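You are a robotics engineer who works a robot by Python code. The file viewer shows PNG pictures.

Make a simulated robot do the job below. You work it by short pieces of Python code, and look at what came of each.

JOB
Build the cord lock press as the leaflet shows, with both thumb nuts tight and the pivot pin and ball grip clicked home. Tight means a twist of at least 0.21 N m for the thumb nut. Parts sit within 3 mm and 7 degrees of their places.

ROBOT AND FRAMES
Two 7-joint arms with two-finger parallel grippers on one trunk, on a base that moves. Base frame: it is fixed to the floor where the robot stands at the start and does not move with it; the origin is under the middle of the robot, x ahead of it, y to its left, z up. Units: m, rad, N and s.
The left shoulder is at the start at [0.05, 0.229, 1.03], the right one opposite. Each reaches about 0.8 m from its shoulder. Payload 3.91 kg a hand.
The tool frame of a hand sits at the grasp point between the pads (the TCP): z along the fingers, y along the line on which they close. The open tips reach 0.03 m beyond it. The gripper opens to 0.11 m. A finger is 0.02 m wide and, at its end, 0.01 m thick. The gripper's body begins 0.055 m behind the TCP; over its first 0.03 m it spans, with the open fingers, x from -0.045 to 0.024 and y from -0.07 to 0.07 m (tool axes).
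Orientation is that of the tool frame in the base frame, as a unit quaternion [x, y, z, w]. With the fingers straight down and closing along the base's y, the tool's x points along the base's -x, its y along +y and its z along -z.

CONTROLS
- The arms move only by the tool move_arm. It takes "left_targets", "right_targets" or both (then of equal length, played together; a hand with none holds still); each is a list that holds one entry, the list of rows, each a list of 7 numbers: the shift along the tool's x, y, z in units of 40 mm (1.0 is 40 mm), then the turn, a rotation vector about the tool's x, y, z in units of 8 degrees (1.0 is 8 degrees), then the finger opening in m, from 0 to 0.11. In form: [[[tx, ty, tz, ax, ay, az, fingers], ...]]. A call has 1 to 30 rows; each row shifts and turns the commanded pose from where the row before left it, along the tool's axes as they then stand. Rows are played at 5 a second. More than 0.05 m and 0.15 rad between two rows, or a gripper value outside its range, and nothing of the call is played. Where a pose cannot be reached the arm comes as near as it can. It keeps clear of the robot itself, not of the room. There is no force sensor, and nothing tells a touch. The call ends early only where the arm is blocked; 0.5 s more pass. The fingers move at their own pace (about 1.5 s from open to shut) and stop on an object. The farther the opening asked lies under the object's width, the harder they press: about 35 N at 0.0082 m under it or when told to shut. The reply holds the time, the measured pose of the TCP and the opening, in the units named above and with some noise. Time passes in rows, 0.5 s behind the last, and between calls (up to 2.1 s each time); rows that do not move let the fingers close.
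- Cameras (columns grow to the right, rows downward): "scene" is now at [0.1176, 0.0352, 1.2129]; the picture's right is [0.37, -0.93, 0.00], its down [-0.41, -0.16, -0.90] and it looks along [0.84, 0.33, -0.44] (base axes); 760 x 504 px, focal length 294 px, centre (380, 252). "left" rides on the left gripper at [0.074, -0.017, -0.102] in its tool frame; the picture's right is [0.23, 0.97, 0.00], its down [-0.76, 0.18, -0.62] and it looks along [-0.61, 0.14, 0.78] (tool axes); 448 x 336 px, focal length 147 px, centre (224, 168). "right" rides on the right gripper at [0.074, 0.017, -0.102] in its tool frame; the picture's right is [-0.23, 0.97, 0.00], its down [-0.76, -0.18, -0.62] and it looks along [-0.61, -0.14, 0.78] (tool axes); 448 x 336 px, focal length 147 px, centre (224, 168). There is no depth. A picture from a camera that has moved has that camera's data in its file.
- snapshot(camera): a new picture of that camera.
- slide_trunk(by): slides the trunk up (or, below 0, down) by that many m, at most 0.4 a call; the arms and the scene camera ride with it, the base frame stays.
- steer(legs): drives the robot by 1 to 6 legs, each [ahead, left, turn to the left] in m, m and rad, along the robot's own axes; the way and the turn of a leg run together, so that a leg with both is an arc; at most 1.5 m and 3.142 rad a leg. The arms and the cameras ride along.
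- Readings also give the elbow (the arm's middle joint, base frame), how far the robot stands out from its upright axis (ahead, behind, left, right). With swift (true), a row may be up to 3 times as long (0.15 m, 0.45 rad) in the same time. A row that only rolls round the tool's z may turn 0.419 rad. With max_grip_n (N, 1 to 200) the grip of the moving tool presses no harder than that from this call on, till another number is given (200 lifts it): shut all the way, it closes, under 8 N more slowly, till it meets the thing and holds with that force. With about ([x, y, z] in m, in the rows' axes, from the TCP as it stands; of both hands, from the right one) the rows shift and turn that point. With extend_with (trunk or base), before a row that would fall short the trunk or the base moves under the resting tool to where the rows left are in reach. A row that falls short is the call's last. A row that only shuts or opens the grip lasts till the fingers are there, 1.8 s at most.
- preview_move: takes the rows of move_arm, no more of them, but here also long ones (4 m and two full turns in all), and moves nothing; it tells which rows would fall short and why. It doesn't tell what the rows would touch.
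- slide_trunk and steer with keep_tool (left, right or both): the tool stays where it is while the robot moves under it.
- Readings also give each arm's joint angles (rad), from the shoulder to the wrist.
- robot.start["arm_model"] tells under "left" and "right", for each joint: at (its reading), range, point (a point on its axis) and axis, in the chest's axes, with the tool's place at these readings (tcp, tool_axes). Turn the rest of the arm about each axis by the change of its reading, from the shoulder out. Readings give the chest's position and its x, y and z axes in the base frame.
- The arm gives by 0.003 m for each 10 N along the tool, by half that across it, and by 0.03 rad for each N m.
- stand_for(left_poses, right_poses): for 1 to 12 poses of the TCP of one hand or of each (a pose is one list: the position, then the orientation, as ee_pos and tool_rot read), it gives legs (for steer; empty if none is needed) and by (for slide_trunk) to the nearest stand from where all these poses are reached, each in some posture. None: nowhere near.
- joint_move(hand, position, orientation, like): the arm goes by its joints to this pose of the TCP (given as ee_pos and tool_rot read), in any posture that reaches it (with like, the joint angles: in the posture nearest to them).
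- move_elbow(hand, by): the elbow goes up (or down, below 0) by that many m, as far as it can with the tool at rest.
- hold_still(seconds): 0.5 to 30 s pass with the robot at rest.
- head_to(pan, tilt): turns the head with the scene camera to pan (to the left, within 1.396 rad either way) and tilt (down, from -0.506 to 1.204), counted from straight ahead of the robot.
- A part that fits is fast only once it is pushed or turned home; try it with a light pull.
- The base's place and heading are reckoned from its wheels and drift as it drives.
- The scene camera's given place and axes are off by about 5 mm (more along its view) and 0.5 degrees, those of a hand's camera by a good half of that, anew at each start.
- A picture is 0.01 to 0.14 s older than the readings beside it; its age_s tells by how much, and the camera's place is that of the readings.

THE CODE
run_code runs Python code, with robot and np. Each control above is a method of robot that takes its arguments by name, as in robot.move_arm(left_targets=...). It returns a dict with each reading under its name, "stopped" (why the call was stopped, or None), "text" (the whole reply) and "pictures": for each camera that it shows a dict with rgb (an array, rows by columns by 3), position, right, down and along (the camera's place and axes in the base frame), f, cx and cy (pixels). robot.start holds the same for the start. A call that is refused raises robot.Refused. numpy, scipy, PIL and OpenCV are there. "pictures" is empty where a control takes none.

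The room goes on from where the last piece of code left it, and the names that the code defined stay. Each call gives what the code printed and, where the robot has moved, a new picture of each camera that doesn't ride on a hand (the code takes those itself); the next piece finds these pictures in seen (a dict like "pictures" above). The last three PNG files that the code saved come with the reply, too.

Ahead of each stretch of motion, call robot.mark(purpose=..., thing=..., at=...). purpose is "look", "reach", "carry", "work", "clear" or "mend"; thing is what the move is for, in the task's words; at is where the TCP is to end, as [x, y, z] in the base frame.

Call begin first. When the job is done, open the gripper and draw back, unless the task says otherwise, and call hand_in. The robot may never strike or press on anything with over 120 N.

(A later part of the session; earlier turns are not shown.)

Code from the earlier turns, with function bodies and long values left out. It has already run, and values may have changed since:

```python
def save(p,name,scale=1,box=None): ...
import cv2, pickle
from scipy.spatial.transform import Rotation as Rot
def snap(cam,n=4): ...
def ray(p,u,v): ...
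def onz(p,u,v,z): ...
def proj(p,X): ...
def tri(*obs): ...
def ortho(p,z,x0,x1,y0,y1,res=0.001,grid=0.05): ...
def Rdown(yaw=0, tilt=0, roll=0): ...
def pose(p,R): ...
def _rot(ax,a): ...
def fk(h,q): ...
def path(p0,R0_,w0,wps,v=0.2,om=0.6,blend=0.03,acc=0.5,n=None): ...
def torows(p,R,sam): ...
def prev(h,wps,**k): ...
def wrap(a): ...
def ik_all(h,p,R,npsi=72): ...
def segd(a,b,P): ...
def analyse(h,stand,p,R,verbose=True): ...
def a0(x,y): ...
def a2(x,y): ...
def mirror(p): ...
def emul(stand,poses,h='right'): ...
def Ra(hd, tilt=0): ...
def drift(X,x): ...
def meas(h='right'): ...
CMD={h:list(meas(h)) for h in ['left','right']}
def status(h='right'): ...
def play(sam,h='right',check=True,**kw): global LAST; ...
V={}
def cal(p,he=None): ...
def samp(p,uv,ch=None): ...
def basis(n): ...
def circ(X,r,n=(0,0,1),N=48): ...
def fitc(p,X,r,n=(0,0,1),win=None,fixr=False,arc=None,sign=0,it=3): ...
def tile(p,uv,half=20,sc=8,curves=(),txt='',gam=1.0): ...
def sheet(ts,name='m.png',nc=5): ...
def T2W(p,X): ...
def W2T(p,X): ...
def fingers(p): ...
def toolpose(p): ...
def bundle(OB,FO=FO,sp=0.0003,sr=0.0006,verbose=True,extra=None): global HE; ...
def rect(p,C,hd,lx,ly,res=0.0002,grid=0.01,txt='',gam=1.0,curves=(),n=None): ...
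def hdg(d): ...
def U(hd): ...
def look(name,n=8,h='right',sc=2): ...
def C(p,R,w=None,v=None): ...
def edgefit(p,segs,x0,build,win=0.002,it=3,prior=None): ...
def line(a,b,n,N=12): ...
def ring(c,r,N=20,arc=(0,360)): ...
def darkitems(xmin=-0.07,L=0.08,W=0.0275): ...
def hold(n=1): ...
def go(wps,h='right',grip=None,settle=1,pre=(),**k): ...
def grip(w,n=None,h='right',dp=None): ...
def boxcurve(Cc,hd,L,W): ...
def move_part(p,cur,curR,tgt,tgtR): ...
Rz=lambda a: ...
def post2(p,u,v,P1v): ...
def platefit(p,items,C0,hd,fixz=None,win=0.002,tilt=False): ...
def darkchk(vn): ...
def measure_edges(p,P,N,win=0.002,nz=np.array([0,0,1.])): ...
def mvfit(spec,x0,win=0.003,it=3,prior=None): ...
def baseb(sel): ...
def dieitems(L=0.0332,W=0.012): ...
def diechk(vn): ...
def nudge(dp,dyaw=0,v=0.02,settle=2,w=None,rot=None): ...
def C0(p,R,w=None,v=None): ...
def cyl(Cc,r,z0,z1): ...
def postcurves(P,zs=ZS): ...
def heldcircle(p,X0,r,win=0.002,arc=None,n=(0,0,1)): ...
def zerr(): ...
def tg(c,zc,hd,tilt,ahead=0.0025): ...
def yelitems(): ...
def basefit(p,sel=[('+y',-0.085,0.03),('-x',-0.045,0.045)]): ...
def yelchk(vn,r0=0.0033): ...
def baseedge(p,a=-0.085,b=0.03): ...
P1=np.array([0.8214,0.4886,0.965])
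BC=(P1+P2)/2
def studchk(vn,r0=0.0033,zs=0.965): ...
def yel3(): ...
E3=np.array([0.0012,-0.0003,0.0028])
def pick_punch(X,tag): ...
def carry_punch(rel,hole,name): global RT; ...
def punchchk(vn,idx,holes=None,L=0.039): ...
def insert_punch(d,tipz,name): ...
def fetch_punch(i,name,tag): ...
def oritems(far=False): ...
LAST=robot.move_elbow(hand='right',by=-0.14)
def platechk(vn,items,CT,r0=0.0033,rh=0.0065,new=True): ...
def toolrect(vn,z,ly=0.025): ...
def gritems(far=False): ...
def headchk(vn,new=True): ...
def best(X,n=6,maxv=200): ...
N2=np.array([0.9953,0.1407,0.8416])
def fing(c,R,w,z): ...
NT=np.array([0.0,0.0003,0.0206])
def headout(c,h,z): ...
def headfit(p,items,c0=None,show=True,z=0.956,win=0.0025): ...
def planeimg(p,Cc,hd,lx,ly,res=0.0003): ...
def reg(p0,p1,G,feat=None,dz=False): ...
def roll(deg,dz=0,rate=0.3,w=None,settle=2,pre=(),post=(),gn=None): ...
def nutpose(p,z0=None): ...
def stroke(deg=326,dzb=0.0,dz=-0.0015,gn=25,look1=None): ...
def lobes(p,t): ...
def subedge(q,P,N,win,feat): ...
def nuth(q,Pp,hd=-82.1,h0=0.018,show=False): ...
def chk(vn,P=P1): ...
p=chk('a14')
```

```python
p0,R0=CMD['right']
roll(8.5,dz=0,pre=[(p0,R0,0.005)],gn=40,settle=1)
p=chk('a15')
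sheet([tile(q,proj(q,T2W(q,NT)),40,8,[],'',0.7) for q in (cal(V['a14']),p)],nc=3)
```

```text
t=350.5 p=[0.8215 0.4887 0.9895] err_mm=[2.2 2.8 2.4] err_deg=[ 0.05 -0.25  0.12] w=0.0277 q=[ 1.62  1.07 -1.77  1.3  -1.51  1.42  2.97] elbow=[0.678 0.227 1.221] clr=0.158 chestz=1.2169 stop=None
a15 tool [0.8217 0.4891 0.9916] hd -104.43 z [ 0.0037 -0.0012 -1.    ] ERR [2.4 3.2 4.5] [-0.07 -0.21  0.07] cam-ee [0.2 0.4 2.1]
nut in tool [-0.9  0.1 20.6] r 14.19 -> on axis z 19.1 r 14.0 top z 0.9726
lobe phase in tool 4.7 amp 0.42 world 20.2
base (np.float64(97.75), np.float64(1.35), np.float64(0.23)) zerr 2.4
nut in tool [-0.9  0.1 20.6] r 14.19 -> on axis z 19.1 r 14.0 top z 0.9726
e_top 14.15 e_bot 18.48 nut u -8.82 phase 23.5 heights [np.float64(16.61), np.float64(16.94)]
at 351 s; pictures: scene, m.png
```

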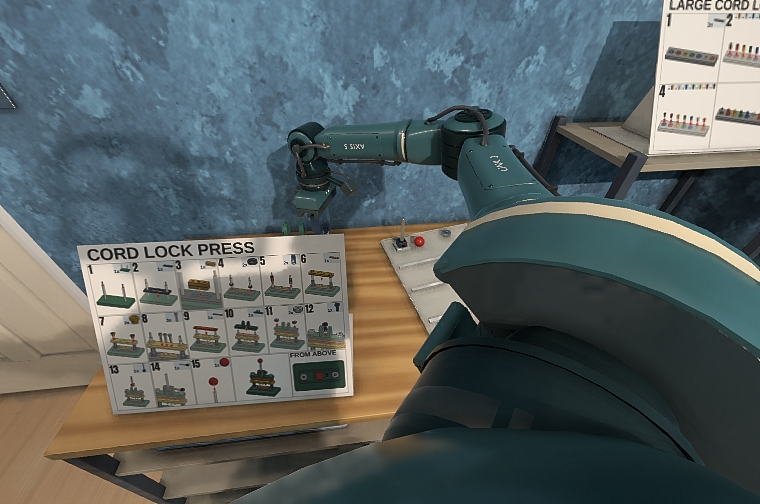

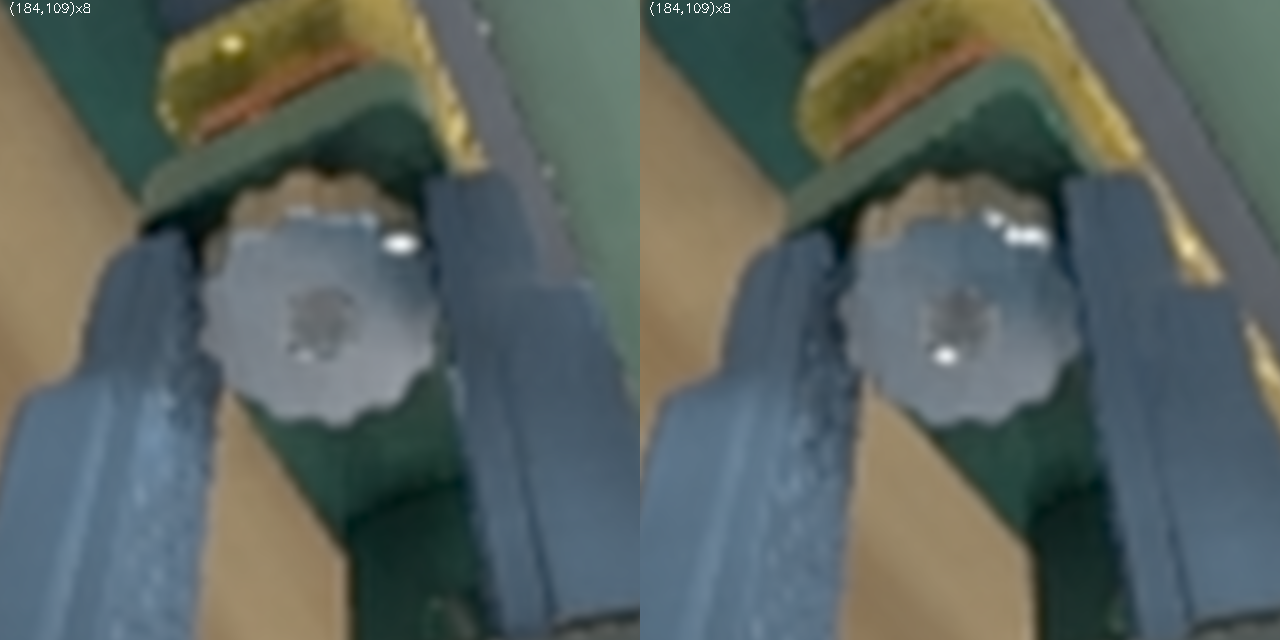

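```python
p0,R0=CMD['right']
roll(-56,dz=0.002,rate=0.35,pre=[(p0,R0,0.037)],settle=0)
p0,R0=CMD['right']
roll(41,dz=-0.0005,rate=0.12,pre=[(p0,R0,0.037),(p0,R0,0.0),(p0,R0,0.0)],gn=200,settle=0)
p=chk('a16')
print(LAST['text'])
sheet([tile(q,proj(q,T2W(q,NT)),40,8,[],'',0.7) for q in (cal(V['a15']),p)],nc=3)
```

```text
t=352.5 p=[0.818  0.4874 0.9903] err_mm=[-1.3  1.5  1.2] err_deg=[0.26 0.01 0.19] w=0.0368 q=[ 1.59  1.07 -1.72  1.3  -1.52  1.44  1.99] elbow=[0.678 0.227 1.219] clr=0.157 chestz=1.2169 stop=None
t=354.9 p=[0.8208 0.4885 0.9898] err_mm=[1.5 2.6 1.2] err_deg=[-0.16 -0.    0.31] w=0.0274 q=[ 1.61  1.06 -1.76  1.29 -1.51  1.43  2.7 ] elbow=[0.681 0.227 1.22 ] clr=0.158 chestz=1.2186 stop=None
a16 tool [0.8214 0.4899 0.9909] hd -89.17 z [ 0.002  -0.0029 -1.    ] ERR [2.1 4.  2.3] [-0.17 -0.11  0.33] cam-ee [0.6 1.4 1.1]
nut in tool [-0.8 -0.1 20.6] r 13.79 -> on axis z 19.2 r 13.63 top z 0.9717
lobe phase in tool 13.6 amp 0.55 world 14.4
base (np.float64(97.68), np.float64(1.51), np.float64(0.26)) zerr 1.2
nut in tool [-0.8 -0.1 20.6] r 13.79 -> on axis z 19.2 r 13.63 top z 0.9717
e_top 13.84 e_bot 19.31 nut u -9.95 phase 14.0 heights [np.float64(16.05), np.float64(17.28)]
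clock: 354.9
left_ee_pos: [0.1254, 0.8792, 1.3322]
left_tool_rot: [-0.446, 0.895, 0.0, -0.001]
left_width: 0.11
left_joint angles: [-0.267, 2.396, 0.593, 1.457, 2.354, -1.799, 0.347]
left_elbow: [-0.1099, 0.7124, 1.4396]
right_ee_pos: [0.8208, 0.4885, 0.9898]
right_tool_rot: [0.712, -0.702, 0.001, 0.001]
right_width: 0.0274
right_joint angles: [1.613, 1.063, -1.761, 1.29, -1.51, 1.431, 2.702]
right_elbow: [0.6811, 0.2266, 1.2201]
right joints allow a turn about the tool's z of: [0.175, -5.585]
trunk travel left (down, up): [-0.438, 0.065]
robot x, y, heading: [0.158, 0.3507, 0.922]
stands out: [0.566, 0.295, 0.503, 0.551]
chest position: [0.1581, 0.3494, 1.2186]
chest axes: [[0.6027, 0.798, -0.0002], [-0.798, 0.6027, 0.0002], [0.0002, 0.0, 1.0]]
head pan, tilt: [-0.948, 0.702]
at 355 s; pictures: scene, m.png
```

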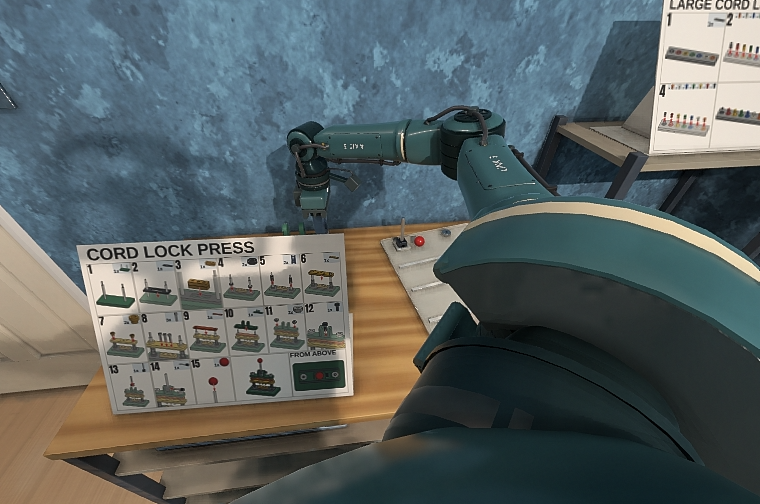

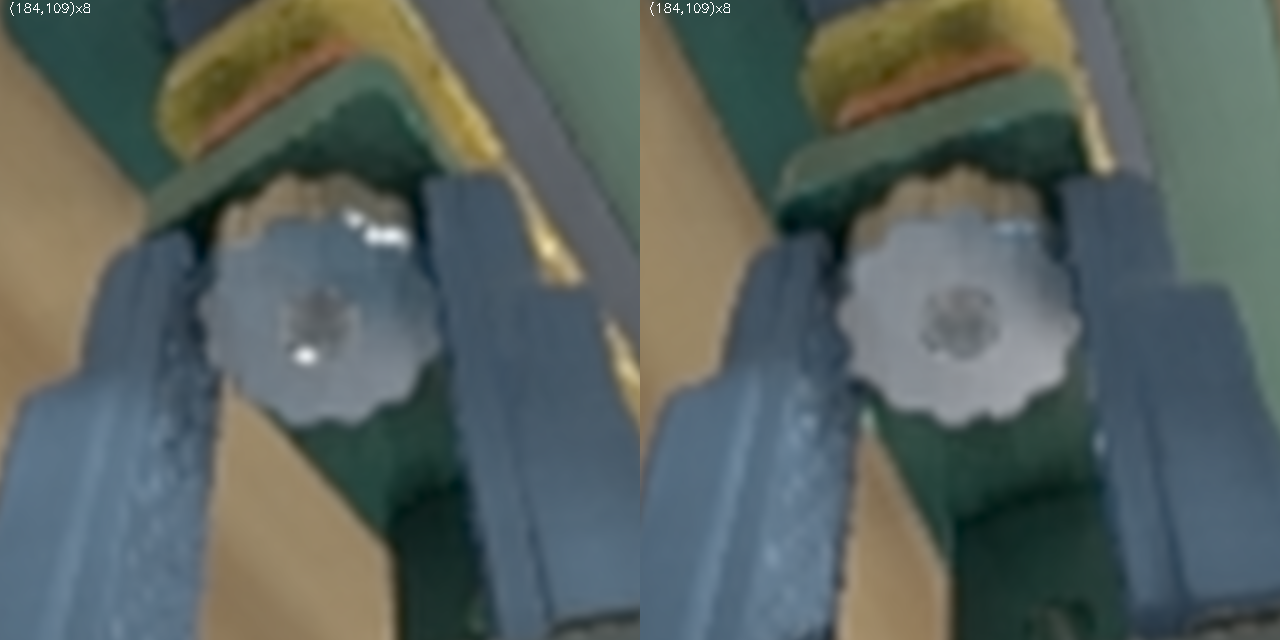

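```python
roll(9,dz=0,settle=0)
p=chk('a17')
sheet([tile(q,proj(q,T2W(q,NT)),40,8,[],'',0.7) for q in (cal(V['a16']),p)],nc=3)
```

```text
t=355.8 p=[0.8208 0.4887 0.9899] err_mm=[1.5 2.8 1.3] err_deg=[-0.31  0.19  0.8 ] w=0.0276 q=[ 1.61  1.06 -1.76  1.29 -1.51  1.43  2.85] elbow=[0.681 0.227 1.22 ] clr=0.158 chestz=1.2186 stop=None
a17 tool [0.8206 0.4883 0.9903] hd -97.75 z [-0.0016 -0.0038 -1.    ] ERR [1.3 2.4 1.7] [-0.22  0.09  0.75] cam-ee [-0.2 -0.4  0.4]
nut in tool [-0.6 -0.1 20.6] r 13.92 -> on axis z 19.6 r 13.8 top z 0.9707
lobe phase in tool -6.7 amp 0.50 world 15.5
base (np.float64(97.42), np.float64(2.59), np.float64(0.13)) zerr 1.3
nut in tool [-0.6 -0.1 20.6] r 13.92 -> on axis z 19.6 r 13.8 top z 0.9707
e_top 15.50 e_bot 20.33 nut u -7.23 phase 17.6 heights [np.float64(15.26), np.float64(15.98)]
at 356 s; pictures: scene, m.png
```

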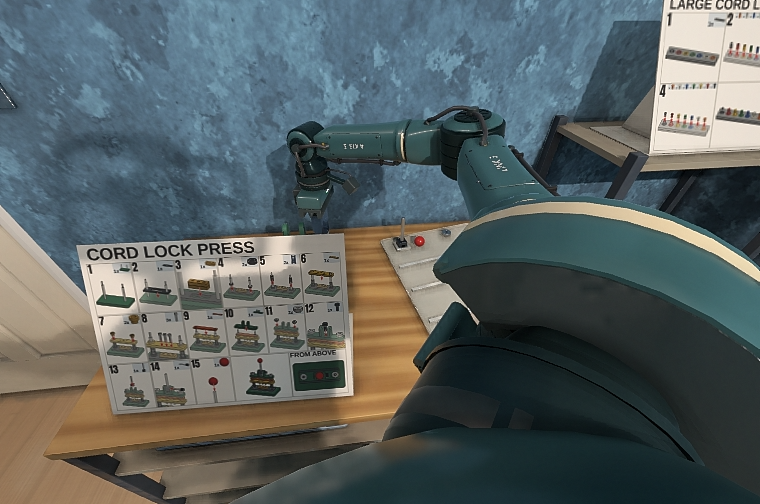

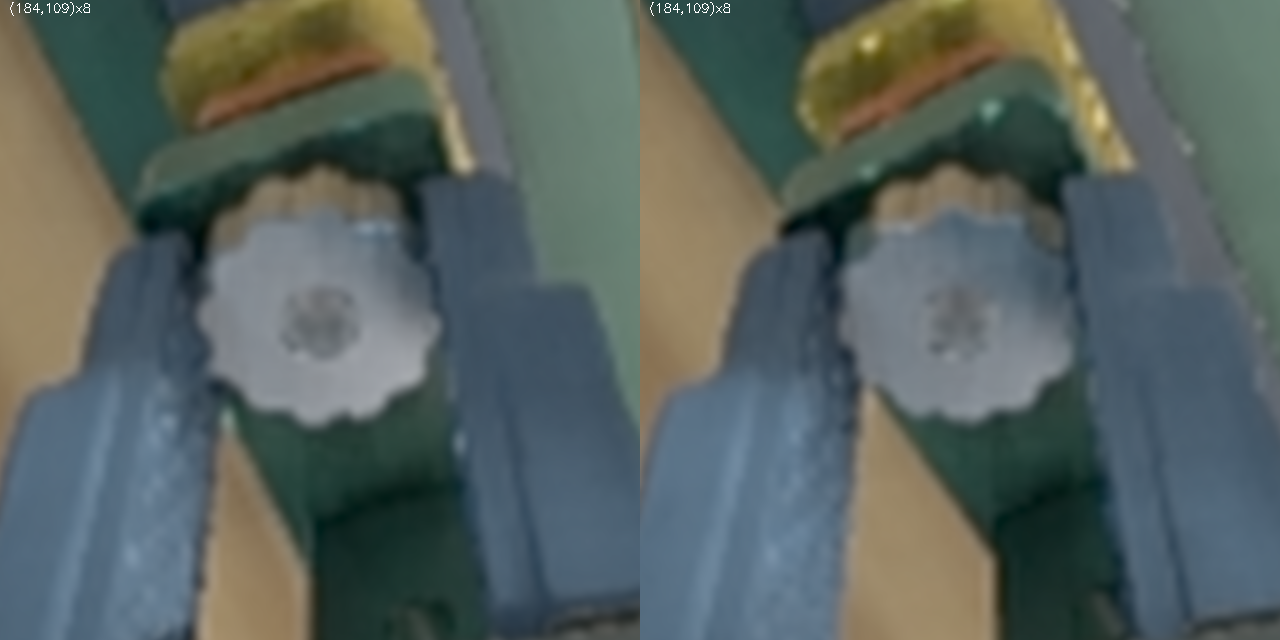

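```python
robot.mark(purpose='clear',thing='thumb nut',at=[0.821,0.488,1.045])
p0,R0=CMD['right']
gp,gR=tg(N2,0.8295,10,25,ahead=0.005);print(gp)
hov=gp+[0,0,0.030]-E3
ok=go([(p0+[0,0,0.055],R0,0.040,0.12)],pre=[(p0,R0,0.038)],settle=0)
if ok:
    robot.mark(purpose='reach',thing='thumb nut',at=hov.tolist())
    ok=go([([0.835,0.36,1.055],Ra(-65,6),0.04),([0.92,0.16,1.01],Ra(-10,20),0.04),(hov+[0,0,0.035],gR,0.04),(hov,gR,0.04,0.08)],om=0.7,settle=2)
    p=look('f1')
    X,r_,e=fitc(p,N2,0.0136,win=0.004);X,r_,e=fitc(p,X,0.0136,win=0.002);Xb,rb,e=fitc(p,X,0.0042,win=0.0015);print(X,r_,Xb,rb)
```

```text
[0.98649401 0.13914727 0.86043221]
t=357.6 p=[0.8203 0.4891 1.0464] err_mm=[1.  3.2 2.8] err_deg=[-0.16  0.01  0.15] w=0.0394 q=[ 1.7   1.07 -1.72  1.29 -1.5   1.57  2.86] elbow=[0.676 0.224 1.238] clr=0.189 chestz=1.2186 stop=None
t=362.0 p=[0.9873 0.1433 0.8893] err_mm=[2.  3.9 1.7] err_deg=[-0.01  0.3  -0.01] w=0.0394 q=[ 1.35  1.47 -2.04  0.84 -1.08  0.63 -0.01] elbow=[0.643 0.103 1.201] clr=0.331 chestz=1.2197 stop=None
f1 tool [0.9864 0.1417 0.8909] hd 10.07 z [ 0.4146  0.0731 -0.9071] ERR [1.1 2.3 3.3] [-0.04  0.1   0.06] cam-ee [-0.9 -1.6  1.6]
[0.99648685 0.14037646 0.8416    ] 0.013760029355860268 [0.99632548 0.14055298 0.8416    ] 0.003947637655207857
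at 362 s; pictures: scene, v.png
```

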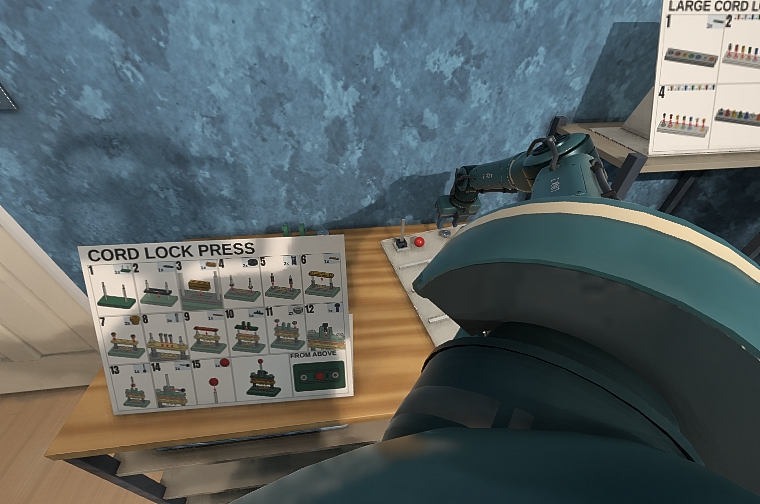

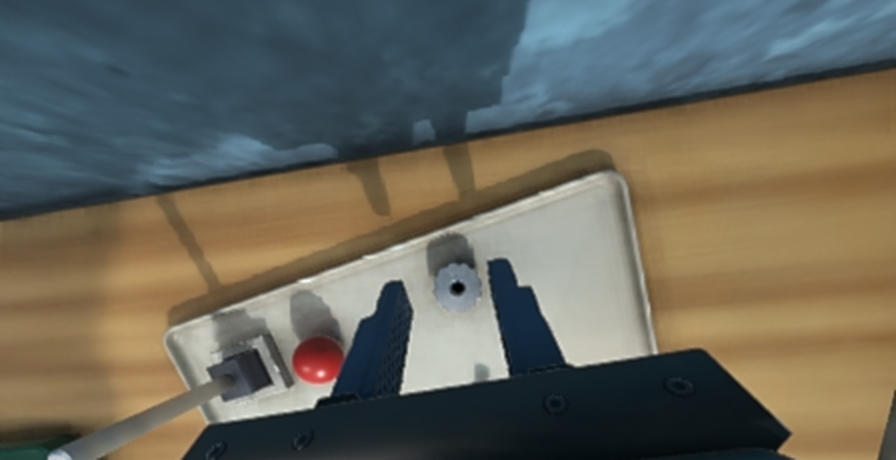

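```python
N2=np.r_[(X[:2]+Xb[:2])/2,0.8416]
gp,gR=tg(N2,0.8298,10,25,ahead=0.005)
robot.mark(purpose='reach',thing='thumb nut',at=gp.tolist())
go([C(gp+[0,0,0.012],gR,0.039,0.05),C(gp,gR,0.039,0.04)],settle=1)
p=look('f2',sc=0)
X,r_,e=fitc(p,N2,0.0136,win=0.004);X,r_,e=fitc(p,X,0.0136,win=0.002);t=W2T(p,X);print(X,r_,t*1000,W2T({'tp':gp,'tR':gR},N2)*1000,zerr())
if abs(t[1])<0.003 and zerr()<4.5:
    grip(0.0,200)
    p=look('f3')
    X,r_,e=fitc(p,X,0.0136,win=0.003);X,r_,e=fitc(p,X,0.0136,win=0.002);Xb,rb,e=fitc(p,X,0.0042,win=0.0015);print(X,r_,Xb,rb,W2T(p,X)*1000,W2T(p,Xb)*1000)
```

```text
t=363.2 p=[0.9892 0.1387 0.8611] err_mm=[2.7 2.1 3.7] err_deg=[-0.05  0.4   0.05] w=0.0394 q=[ 1.19  1.39 -2.03  0.72 -0.84  0.57 -0.15] elbow=[0.648 0.121 1.184] clr=0.317 chestz=1.2197 stop=None
f2 tool [0.9886 0.1395 0.8618] hd 10.04 z [ 0.4119  0.0737 -0.9083] ERR [2.2 2.9 4.4] [-0.05  0.36  0.12] cam-ee [-0.6  0.8  0.7]
[0.99685025 0.14234954 0.8416    ] 0.01367357959870839 [-0.67902178 -1.35743509 21.96807262] [1.84344237e-02 2.08576401e-15 2.11186594e+01] 3.6840271111420186
t=363.7 p=[0.9892 0.1387 0.8612] err_mm=[2.7 2.1 3.8] err_deg=[-0.05  0.4   0.05] w=0.0278 q=[ 1.19  1.39 -2.03  0.72 -0.84  0.57 -0.15] elbow=[0.648 0.121 1.184] clr=0.317 chestz=1.2197 stop=None
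f3 tool [0.9886 0.1395 0.8619] hd 10.04 z [ 0.4121  0.0737 -0.9081] ERR [2.1 2.9 4.5] [-0.05  0.35  0.11] cam-ee [-0.6  0.8  0.7]
[0.99723376 0.14068028 0.8416    ] 0.0138420800790082 [0.99667198 0.14071402 0.8416    ] 0.004235127647334456 [-0.58687518  0.37774063 22.11568376] [-1.0838956   0.24642376 21.88665494]
at 364 s; pictures: scene, v.png
```

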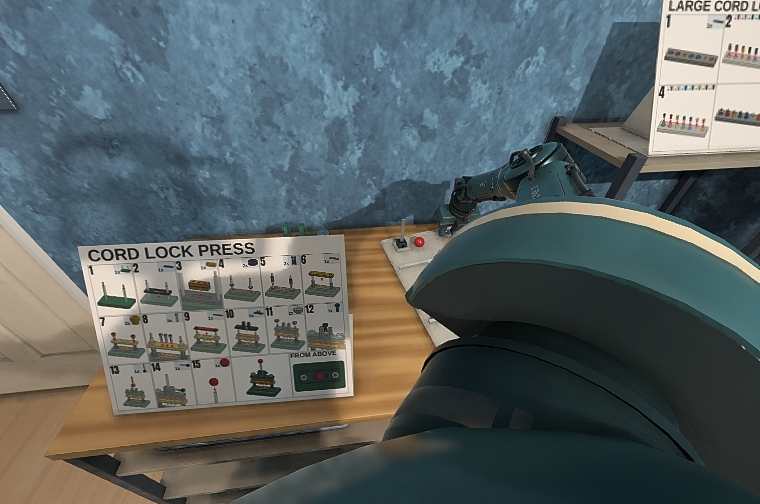

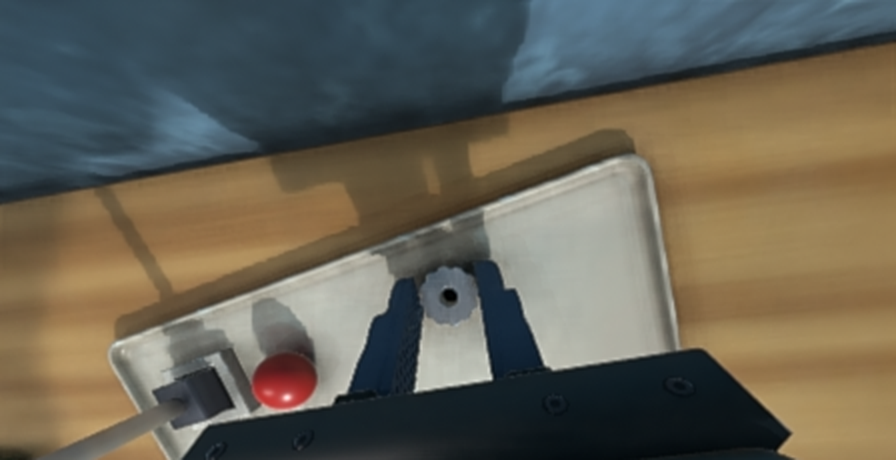

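```python
RT=W2T(p,(X+2*Xb)/3);Rg=p['tR'];print(RT*1000)
P2n=np.array([0.8050,0.6112,0.965])
Rp=Ra(10,24.7)
tgt=P2n+[0,0,0.015+0.022]-Rp.apply(RT)-np.array([0.0015,0.002,0.003]);print(tgt)
robot.mark(purpose='carry',thing='thumb nut',at=tgt.tolist())
p0,R0=CMD['right']
ok=go([(p0+[-0.005,0,0.06],R0,None,0.12),([0.92,0.25,1.04],Rp),([0.85,0.55,1.065],Rp),(tgt+[0.005,-0.003,0.03],Rp,None,0.12),(tgt,Rp,None,0.08)],settle=2)
p=look('f4')
```

```text
[-0.91822212  0.29019605 21.96299788]
[0.79523296 0.60803697 1.01933726]
t=368.6 p=[0.7956 0.6097 1.0188] err_mm=[ 0.4  1.7 -0.5] err_deg=[ 0.04  0.01 -0.01] w=0.0278 q=[ 1.6   0.83 -1.71  1.41 -1.96  1.37  1.39] elbow=[0.675 0.3   1.224] clr=0.126 chestz=1.2197 stop=None
f4 tool [0.7963 0.6107 1.0205] hd 10.16 z [ 0.4142  0.0755 -0.9071] ERR [1.  2.6 1.1] [ 0.1  -0.18  0.19] cam-ee [0.7 1.  1.7]
at 369 s; pictures: scene, v.png
```

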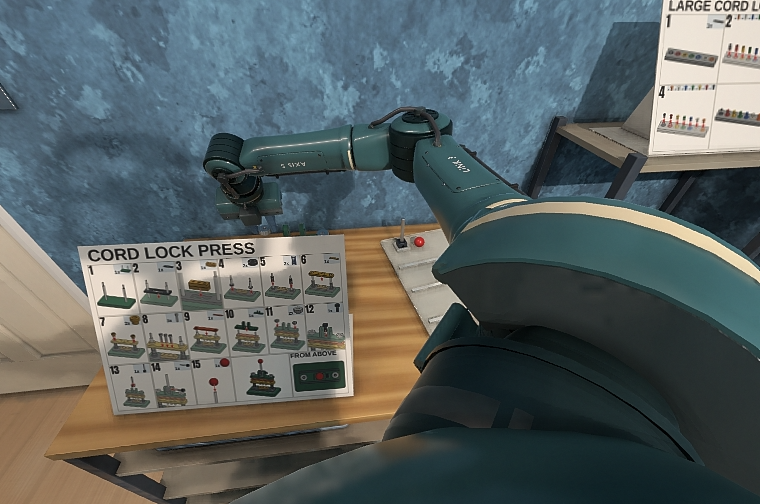

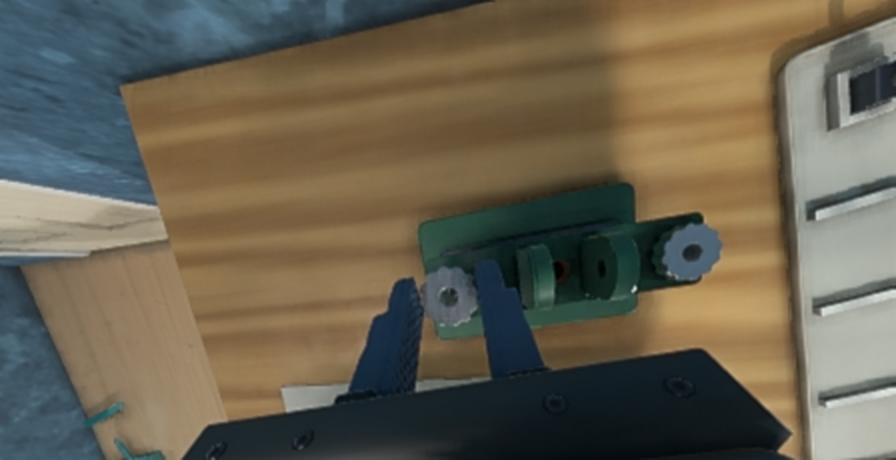

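```python
Xn=T2W(p,RT);Xn2,r_,e=fitc(p,Xn,0.0136,win=0.002);Xb,rb,e=fitc(p,Xn,0.0042,win=0.001);print(Xn,Xn2,Xb)
sheet([tile(p,proj(p,Xn),20,16,[circ(np.r_[Xn[:2],0.965],0.003),circ(Xn,0.0042),circ(Xn-[0,0,0.015],0.004)],'',0.6),tile(p,proj(p,Xn),20,16,[],'',0.6)])
im1=rect(p,np.r_[BC[:2],0.956],-82.1,0.1,0.03,0.00013,gam=0.6);im2=rect(p,np.r_[BC[:2],0.971],-82.1,0.1,0.03,0.00013,gam=0.6)
cv2.imwrite('t.png',np.vstack([im1,im2])[...,::-1])
```

```text
[0.80458057 0.61188532 1.00016722] [0.80452895 0.61212506 1.00016722] [0.80452548 0.61167582 1.00016722]
at 369 s; pictures: m.png, t.png
```

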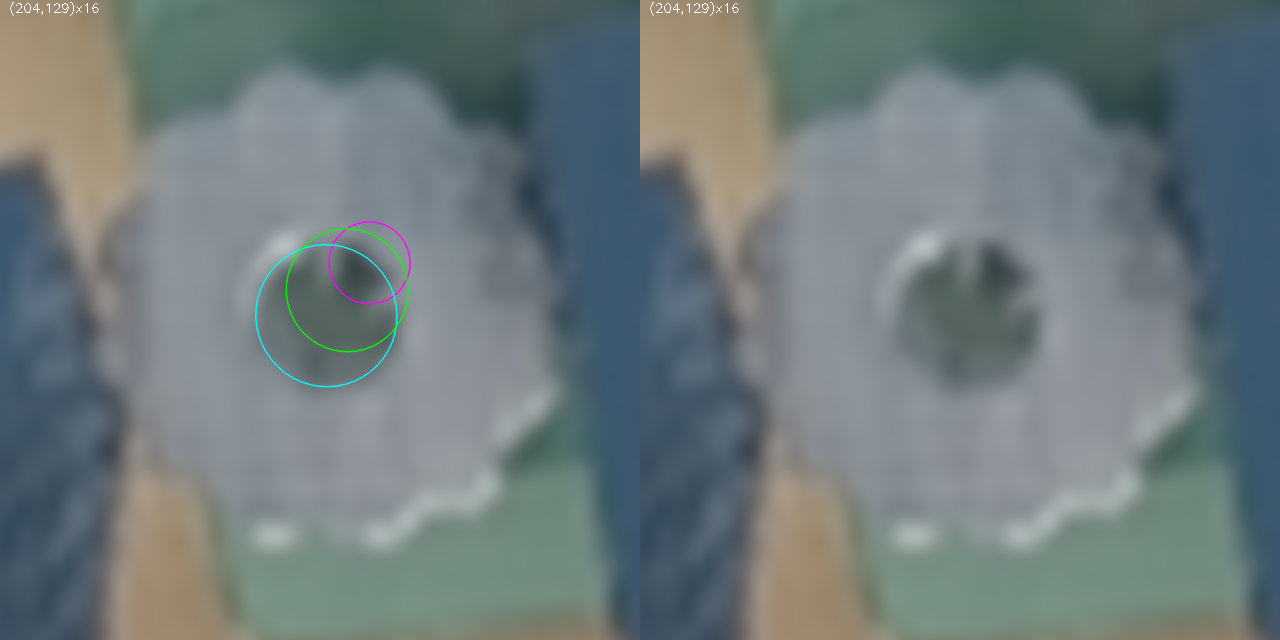

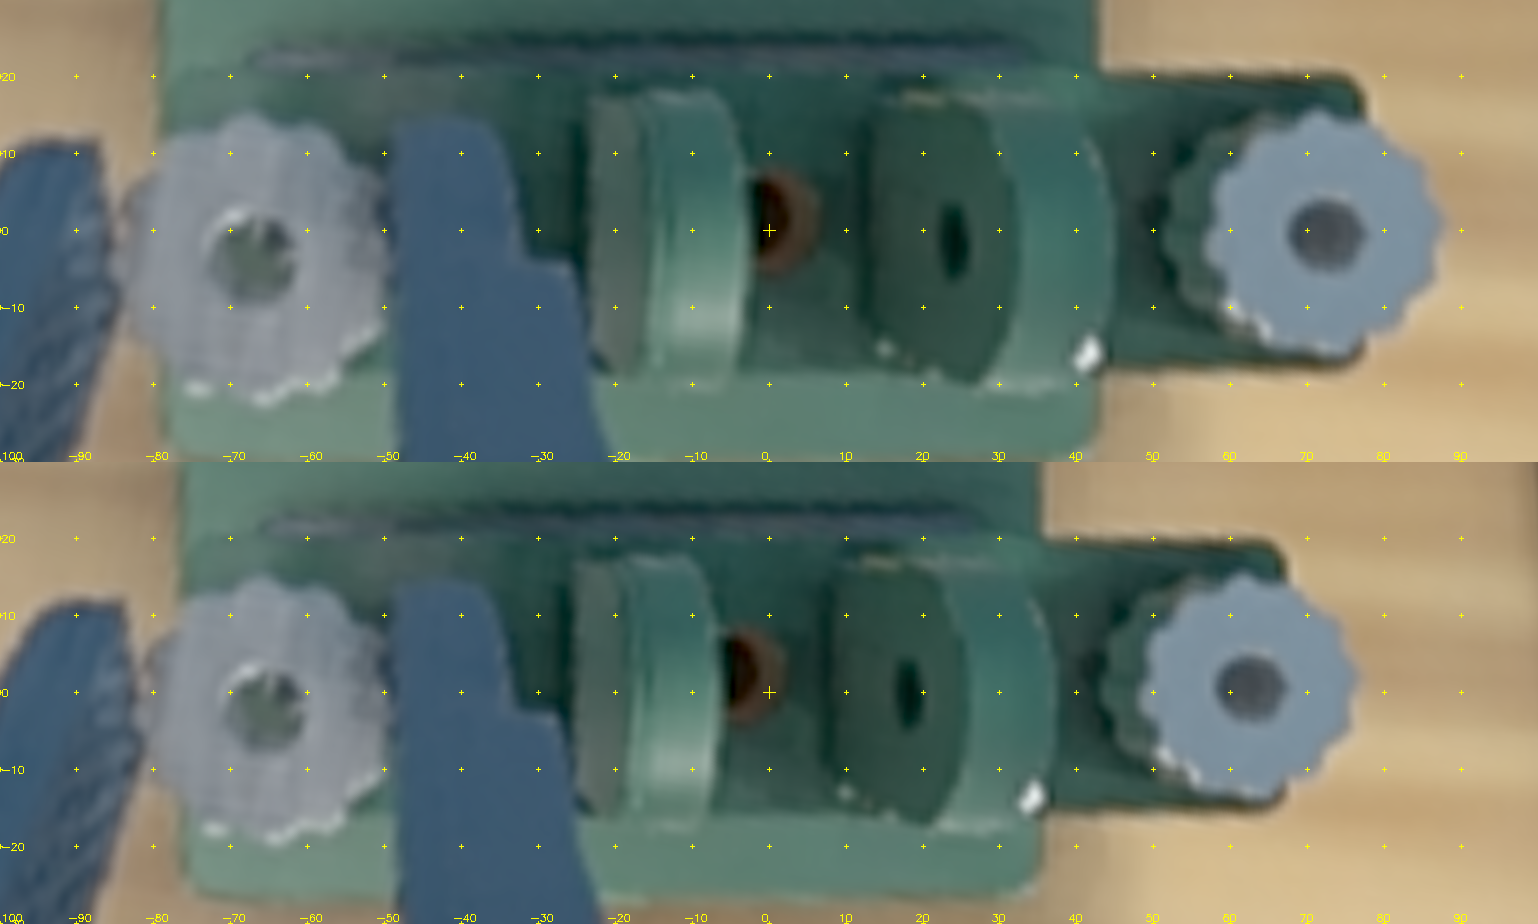

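```python
robot.mark(purpose='carry',thing='thumb nut',at=[0.796,0.611,0.998])
nudge([-0.0002,0.0,-0.0165],v=0.03)
p=look('f5',sc=0)
Xn=T2W(p,RT);print(Xn)
sheet([tile(p,proj(p,Xn),20,16,[circ(np.r_[Xn[:2],0.965],0.003),circ(Xn,0.0042),circ(Xn-[0,0,0.015],0.004)],'',0.6),tile(p,proj(p,Xn),20,16,[],'',0.6)])
X1,r_,e=fitc(p,np.r_[P1[:2],0.9716],0.0136,win=0.003);X1,r_,e=fitc(p,X1,0.0136,win=0.002)
q=cal(V['f4']);X0,r_,e=fitc(q,np.r_[P1[:2],0.9716],0.0136,win=0.003);X0,r_,e=fitc(q,X0,0.0136,win=0.002);print((X0-T2W(q,RT))*1000,(X1-Xn)*1000)
```

```text
t=369.7 p=[0.7965 0.6102 1.0039] err_mm=[1.5 2.2 1.1] err_deg=[ 0.04  0.01 -0.01] w=0.0278 q=[ 1.57  0.82 -1.71  1.4  -1.98  1.34  1.4 ] elbow=[0.676 0.303 1.218] clr=0.114 chestz=1.2197 stop=None
f5 tool [0.7975 0.6115 1.0048] hd 10.08 z [ 0.4139  0.0743 -0.9073] ERR [2.5 3.5 1.9] [ 0.07 -0.16  0.1 ] cam-ee [1.  1.3 0.9]
[0.80583907 0.61273531 0.98446763]
[  17.4389251  -123.13837264  -28.5672173 ] [  16.62007822 -124.11908311  -12.86763072]
at 370 s; pictures: scene, m.png
```

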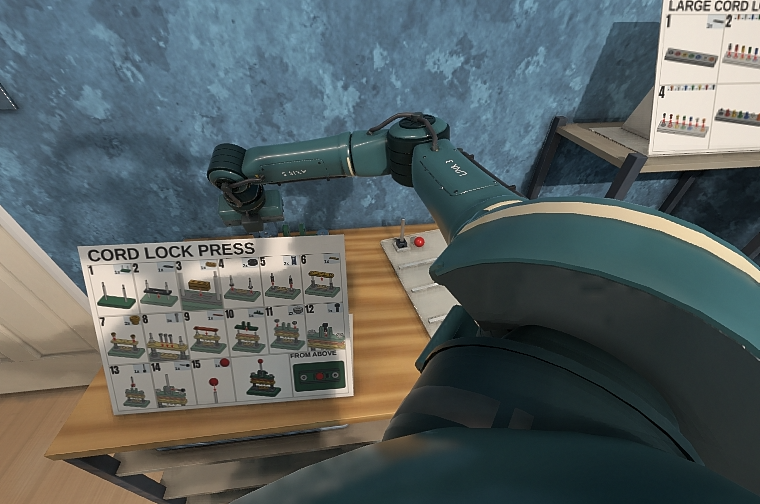

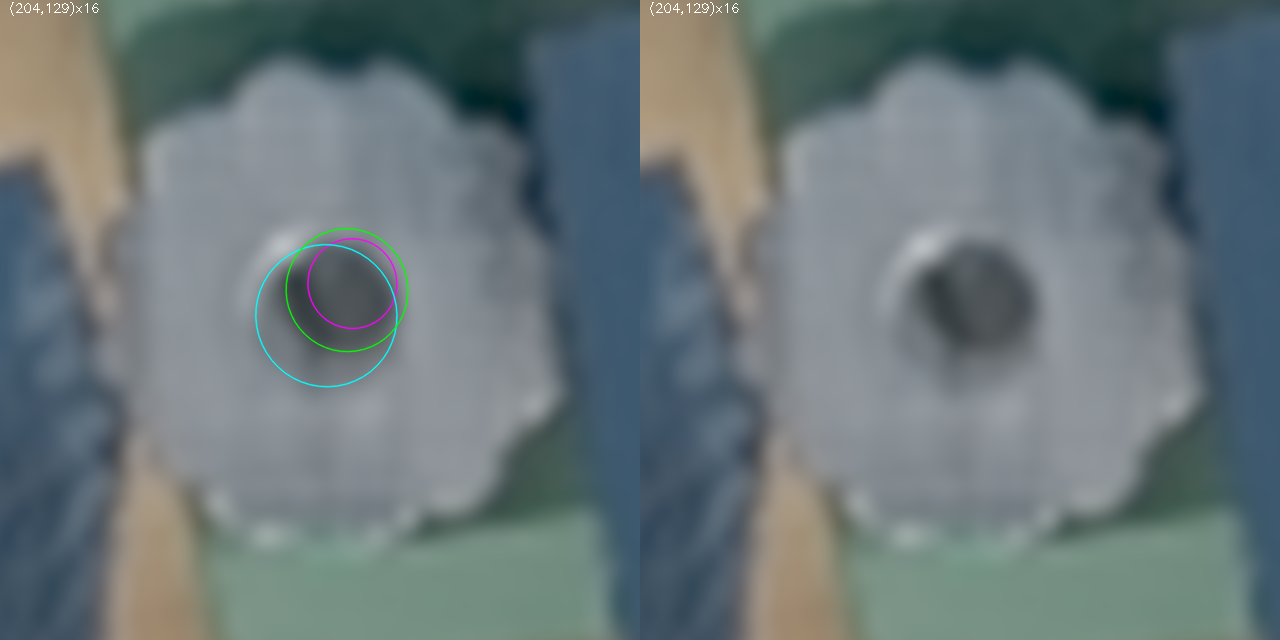

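```python
nudge([-0.0005,-0.0006,-0.009],v=0.011,settle=2)
p=look('f6',sc=0)
Xn=T2W(p,RT);print(Xn,zerr())
sheet([tile(p,proj(p,Xn),20,16,[circ(np.r_[Xn[:2],0.965],0.003),circ(Xn,0.0042)],'',0.6),tile(p,proj(p,Xn),20,16,[],'',0.6)])
X1,r_,e=fitc(p,np.r_[P1[:2],0.9716],0.0136,win=0.003);X1,r_,e=fitc(p,X1,0.0136,win=0.002);print((X1-Xn)*1000)
```

```text
t=371.2 p=[0.7969 0.6097 0.9968] err_mm=[2.4 2.3 3. ] err_deg=[-0.04 -0.34 -0.04] w=0.0278 q=[ 1.56  0.82 -1.72  1.4  -1.99  1.33  1.41] elbow=[0.678 0.303 1.215] clr=0.107 chestz=1.2197 stop=None
f6 tool [0.7947 0.6101 0.9966] hd 9.96 z [ 0.4194  0.0732 -0.9049] ERR [0.1 2.7 2.8] [ 0.06 -0.49 -0.05] cam-ee [-2.2  0.4 -0.2]
[0.80312119 0.61127835 0.9763635 ] 2.9627420291586937
[  17.03876718 -121.47556536   -4.7635007 ]
at 371 s; pictures: scene, m.png
```

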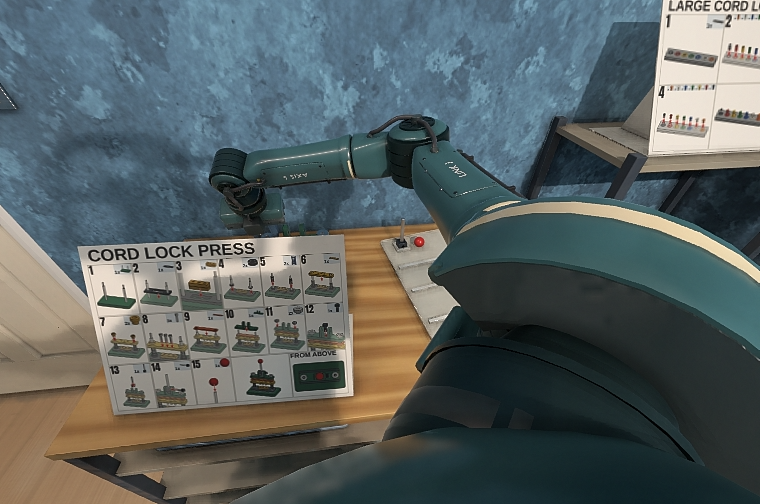

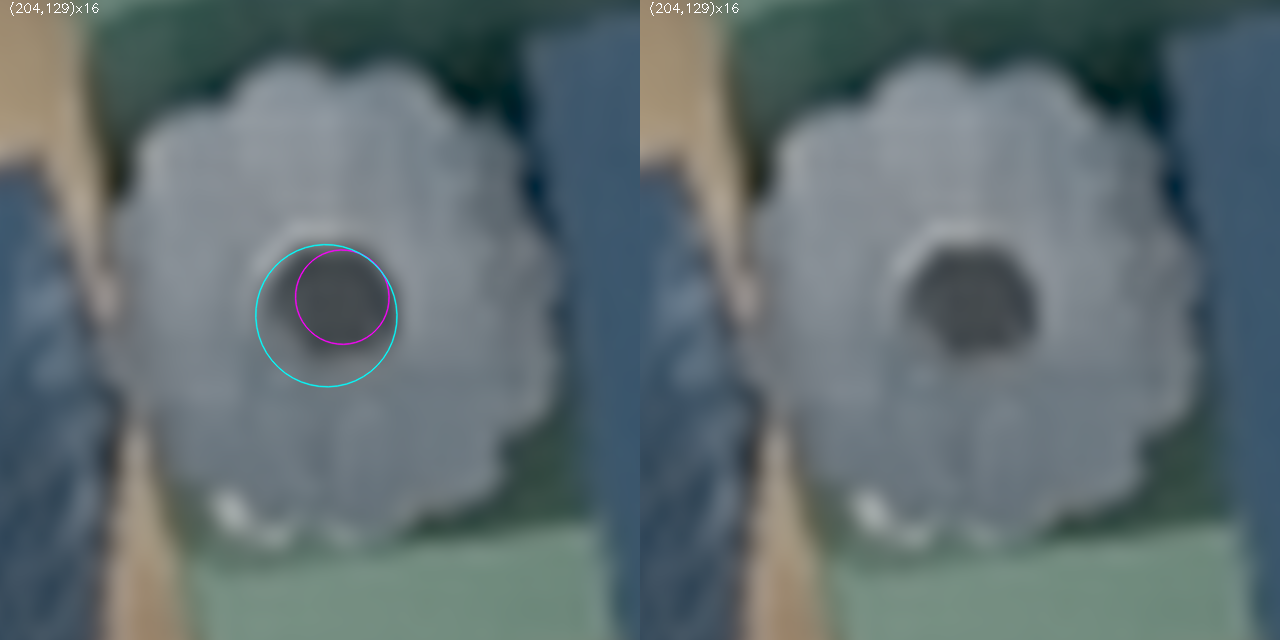

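```python
p0,R0=CMD['right'];cn=p0+R0.apply(RT);print(cn)
robot.mark(purpose='work',thing='thumb nut',at=[0.8045,0.6115,0.996])
wp=[(cn+[0,0,-0.0004*a/60]-(Rz(-a)*R0).apply(RT),Rz(-a)*R0) for a in (20,40,60)]
ok=go(wp,om=0.65,settle=0)
if ok:
    p1,R1=CMD['right'];cv=np.r_[cn[:2],0.9945]
    ok=go([(cv,Ra(0),0.038)],pre=[(p1,R1,0.038)],om=0.68,settle=0)
    p=look('f7',sc=2);t=nutpose(p);lobes(p,t)
```

```text
[0.8028 0.6086 0.9735]
t=373.5 p=[0.7987 0.6175 0.9971] err_mm=[1.  2.3 3.7] err_deg=[-0.4  -0.16  0.57] w=0.0278 q=[ 1.52  0.48 -1.68  0.84 -1.88  1.69  2.14] elbow=[0.642 0.399 1.203] clr=0.110 chestz=1.2206 stop=None
t=376.2 p=[0.8024 0.6114 0.9955] err_mm=[-0.4  2.8  1. ] err_deg=[-0.23 -0.23 -0.  ] w=0.0381 q=[ 1.48  0.68 -1.52  0.92 -1.63  1.53  1.16] elbow=[0.665 0.346 1.201] clr=0.121 chestz=1.2207 stop=None
f7 tool [0.8034 0.6115 0.9967] hd -0.11 z [ 0.0017 -0.0026 -1.    ] ERR [0.6 2.9 2.2] [-0.15 -0.1  -0.11] cam-ee [1.  0.1 1.2]
nut in tool [ 0.8  0.  20.6] r 13.68 -> on axis z 21.9 r 13.84 top z 0.9748
lobe phase in tool 10.7 amp 0.49 world 10.6
at 376 s; pictures: scene, v.png
```

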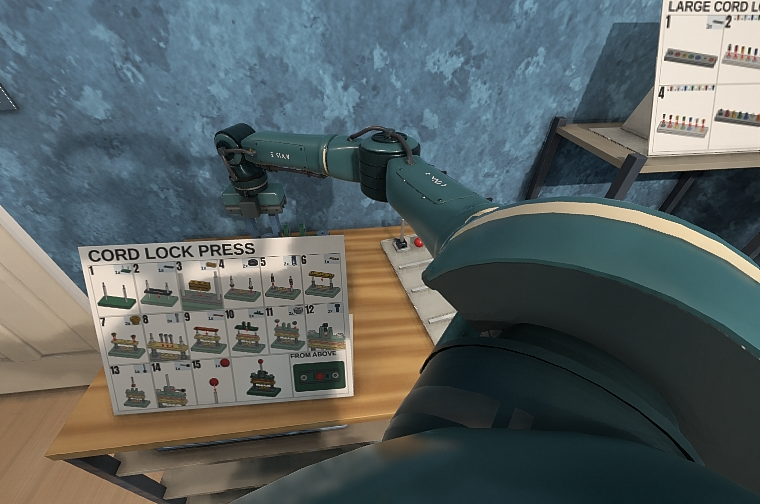

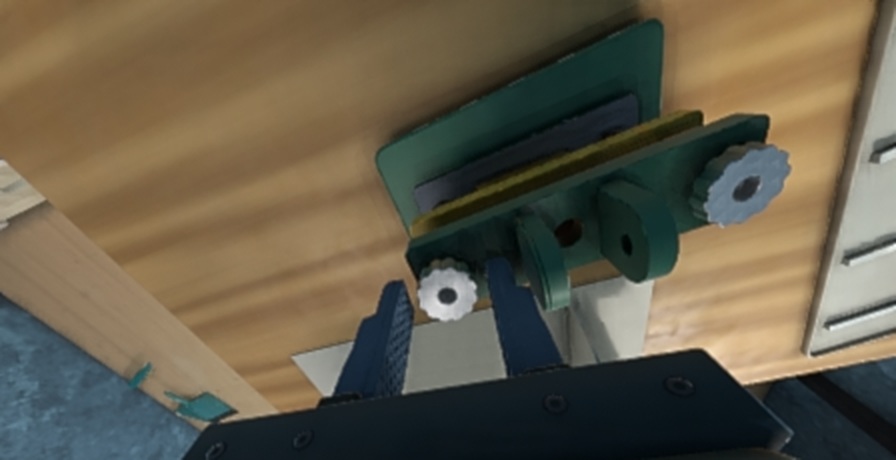

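```python
p0,R0=CMD['right']
ok=roll(-231,rate=0.41,pre=[(p0+[0.0007,0,0],R0*Rot.from_rotvec([0,0,-0.0]),0.037)],settle=0)
p0,R0=CMD['right']
ok=ok and roll(326,dz=-0.0025,rate=0.36,pre=[(p0,R0,0.012)],gn=25,settle=0)
p=look('f8',sc=0);lobes(p,nutpose(p));print(zerr())
def stroke(deg=326,dzb=0.0,dz=-0.0015,gn=25,rate=0.36):
    p0,R0=CMD['right']
    ok=roll(-deg,dz=dzb,rate=0.41,pre=[(p0,R0,0.037)],post=[],settle=0)
    if not ok: return False
    p0,R0=CMD['right']
    return roll(deg,dz=dz,pre=[(p0,R0,0.012)],gn=gn,rate=rate,settle=0)
ok=ok and stroke(dzb=0.0014,dz=-0.0025)
p2=look('f9',sc=0);lobes(p2,nutpose(p2));print(zerr())
sheet([tile(q,proj(q,T2W(q,NT)),50,7,[],'',0.7) for q in (p,p2)],nc=3)
```

```text
t=379.3 p=[0.8052 0.61   0.9962] err_mm=[1.7 1.4 1.7] err_deg=[-0.05 -0.15  0.03] w=0.0374 q=[ 1.48  0.68 -1.52  0.91 -1.62  1.52 -2.88] elbow=[0.665 0.346 1.201] clr=0.122 chestz=1.2207 stop=None
t=383.9 p=[0.8037 0.6118 0.9941] err_mm=[0.2 3.2 2.1] err_deg=[-0.07  0.25  0.22] w=0.0274 q=[ 1.49  0.67 -1.53  0.9  -1.61  1.53  2.81] elbow=[0.664 0.345 1.196] clr=0.118 chestz=1.2174 stop=None
f8 tool [0.8044 0.6109 0.9955] hd -94.83 z [-0.004  -0.0012 -1.    ] ERR [0.9 2.3 3.5] [-0.07  0.23  0.17] cam-ee [ 0.7 -0.9  1.4]
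nut in tool [-0.4  0.6 20.6] r 14.17 -> on axis z 19.9 r 14.09 top z 0.9756
lobe phase in tool -12.5 amp 0.21 world 12.7
2.0999999999998797
t=387.9 p=[0.805  0.6087 0.9956] err_mm=[1.5 0.1 2.2] err_deg=[-0.15  0.31 -0.07] w=0.0369 q=[ 1.5   0.68 -1.54  0.9  -1.6   1.52 -2.88] elbow=[0.665 0.344 1.202] clr=0.122 chestz=1.2176 stop=None
t=392.5 p=[0.8043 0.6109 0.9948] err_mm=[0.8 2.3 3.9] err_deg=[ 0.08 -0.08 -0.27] w=0.0274 q=[ 1.49  0.68 -1.51  0.91 -1.62  1.53  2.82] elbow=[0.666 0.345 1.198] clr=0.120 chestz=1.2160 stop=None
f9 tool [0.8029 0.6114 0.9945] hd -95.32 z [ 1.6e-03  4.0e-04 -1.0e+00] ERR [-0.6  2.8  3.6] [ 0.02 -0.09 -0.32] cam-ee [-1.4  0.5 -0.3]
nut in tool [-0.3  0.6 20.6] r 13.87 -> on axis z 20.0 r 13.81 top z 0.9745
lobe phase in tool -8.0 amp 0.24 world 16.7
3.8999999999999035
at 393 s; pictures: scene, m.png
```

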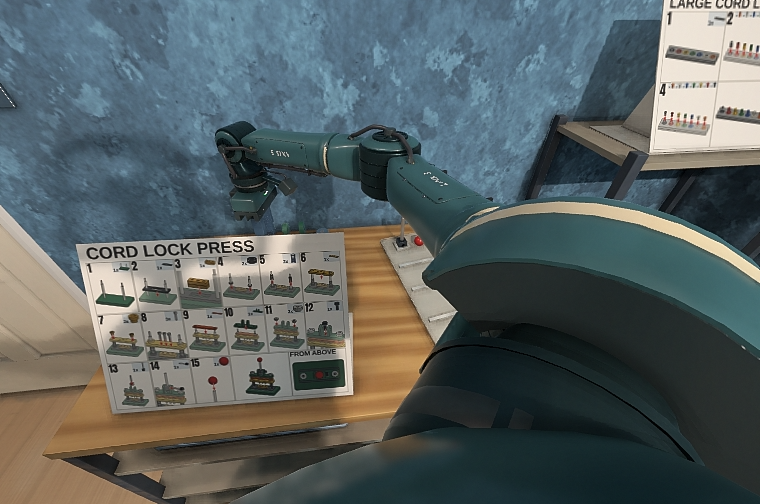

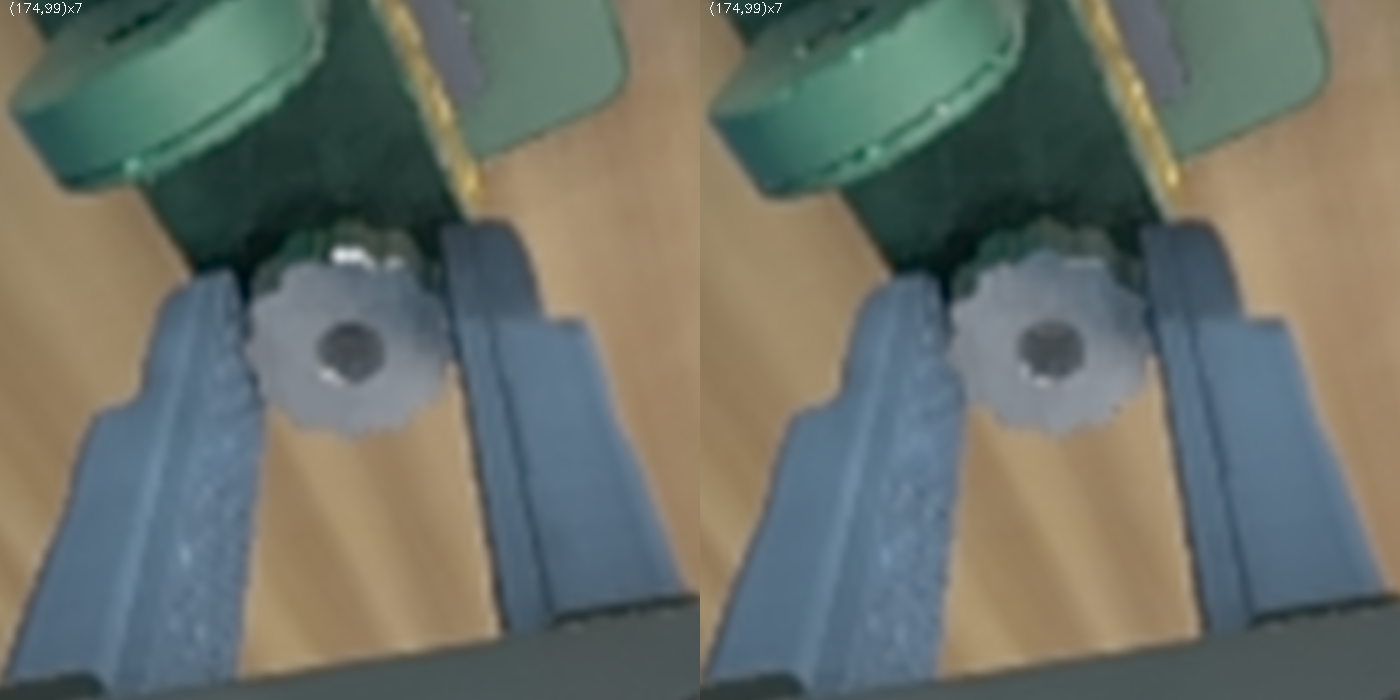

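```python
def chk2(vn):
    p=look(vn,sc=0);ph=lobes(p,nutpose(p));print('base',baseedge(p,-0.03,0.08),'zerr',round(zerr(),1));return p,ph
stroke(dzb=0.0014,dz=-0.0025)
p,ph=chk2('f10')
if abs((ph+8.0-4+15)%30-15)<2.5:
    stroke(dzb=0.0014,dz=-0.0025)
    p2,ph2=chk2('f11')
sheet([tile(q,proj(q,T2W(q,NT)),50,7,[],'',0.7) for q in (p,p2)],nc=3)
```

```text
t=396.8 p=[0.8069 0.6101 0.9936] err_mm=[3.4 1.5 1.3] err_deg=[-0.    0.   -0.07] w=0.0364 q=[ 1.5   0.68 -1.54  0.91 -1.61  1.52 -2.87] elbow=[0.663 0.344 1.196] clr=0.118 chestz=1.2162 stop=None
t=401.6 p=[0.8038 0.6117 0.9931] err_mm=[0.3 3.1 3.3] err_deg=[ 0.08  0.08 -0.43] w=0.0282 q=[ 1.49  0.67 -1.52  0.9  -1.61  1.53  2.82] elbow=[0.668 0.346 1.196] clr=0.118 chestz=1.2154 stop=None
f10 tool [0.8043 0.6103 0.9939] hd -95.52 z [-9.0e-04  1.2e-03 -1.0e+00] ERR [0.8 1.7 4.1] [ 0.07  0.05 -0.52] cam-ee [ 0.5 -1.4  0.8]
nut in tool [ 0.5  0.7 20.6] r 13.77 -> on axis z 21.4 r 13.86 top z 0.9725
lobe phase in tool -8.0 amp 0.29 world 16.5
base (np.float64(97.64), np.float64(2.54), np.float64(0.15)) zerr 3.3
at 402 s; pictures: scene, m.png
```

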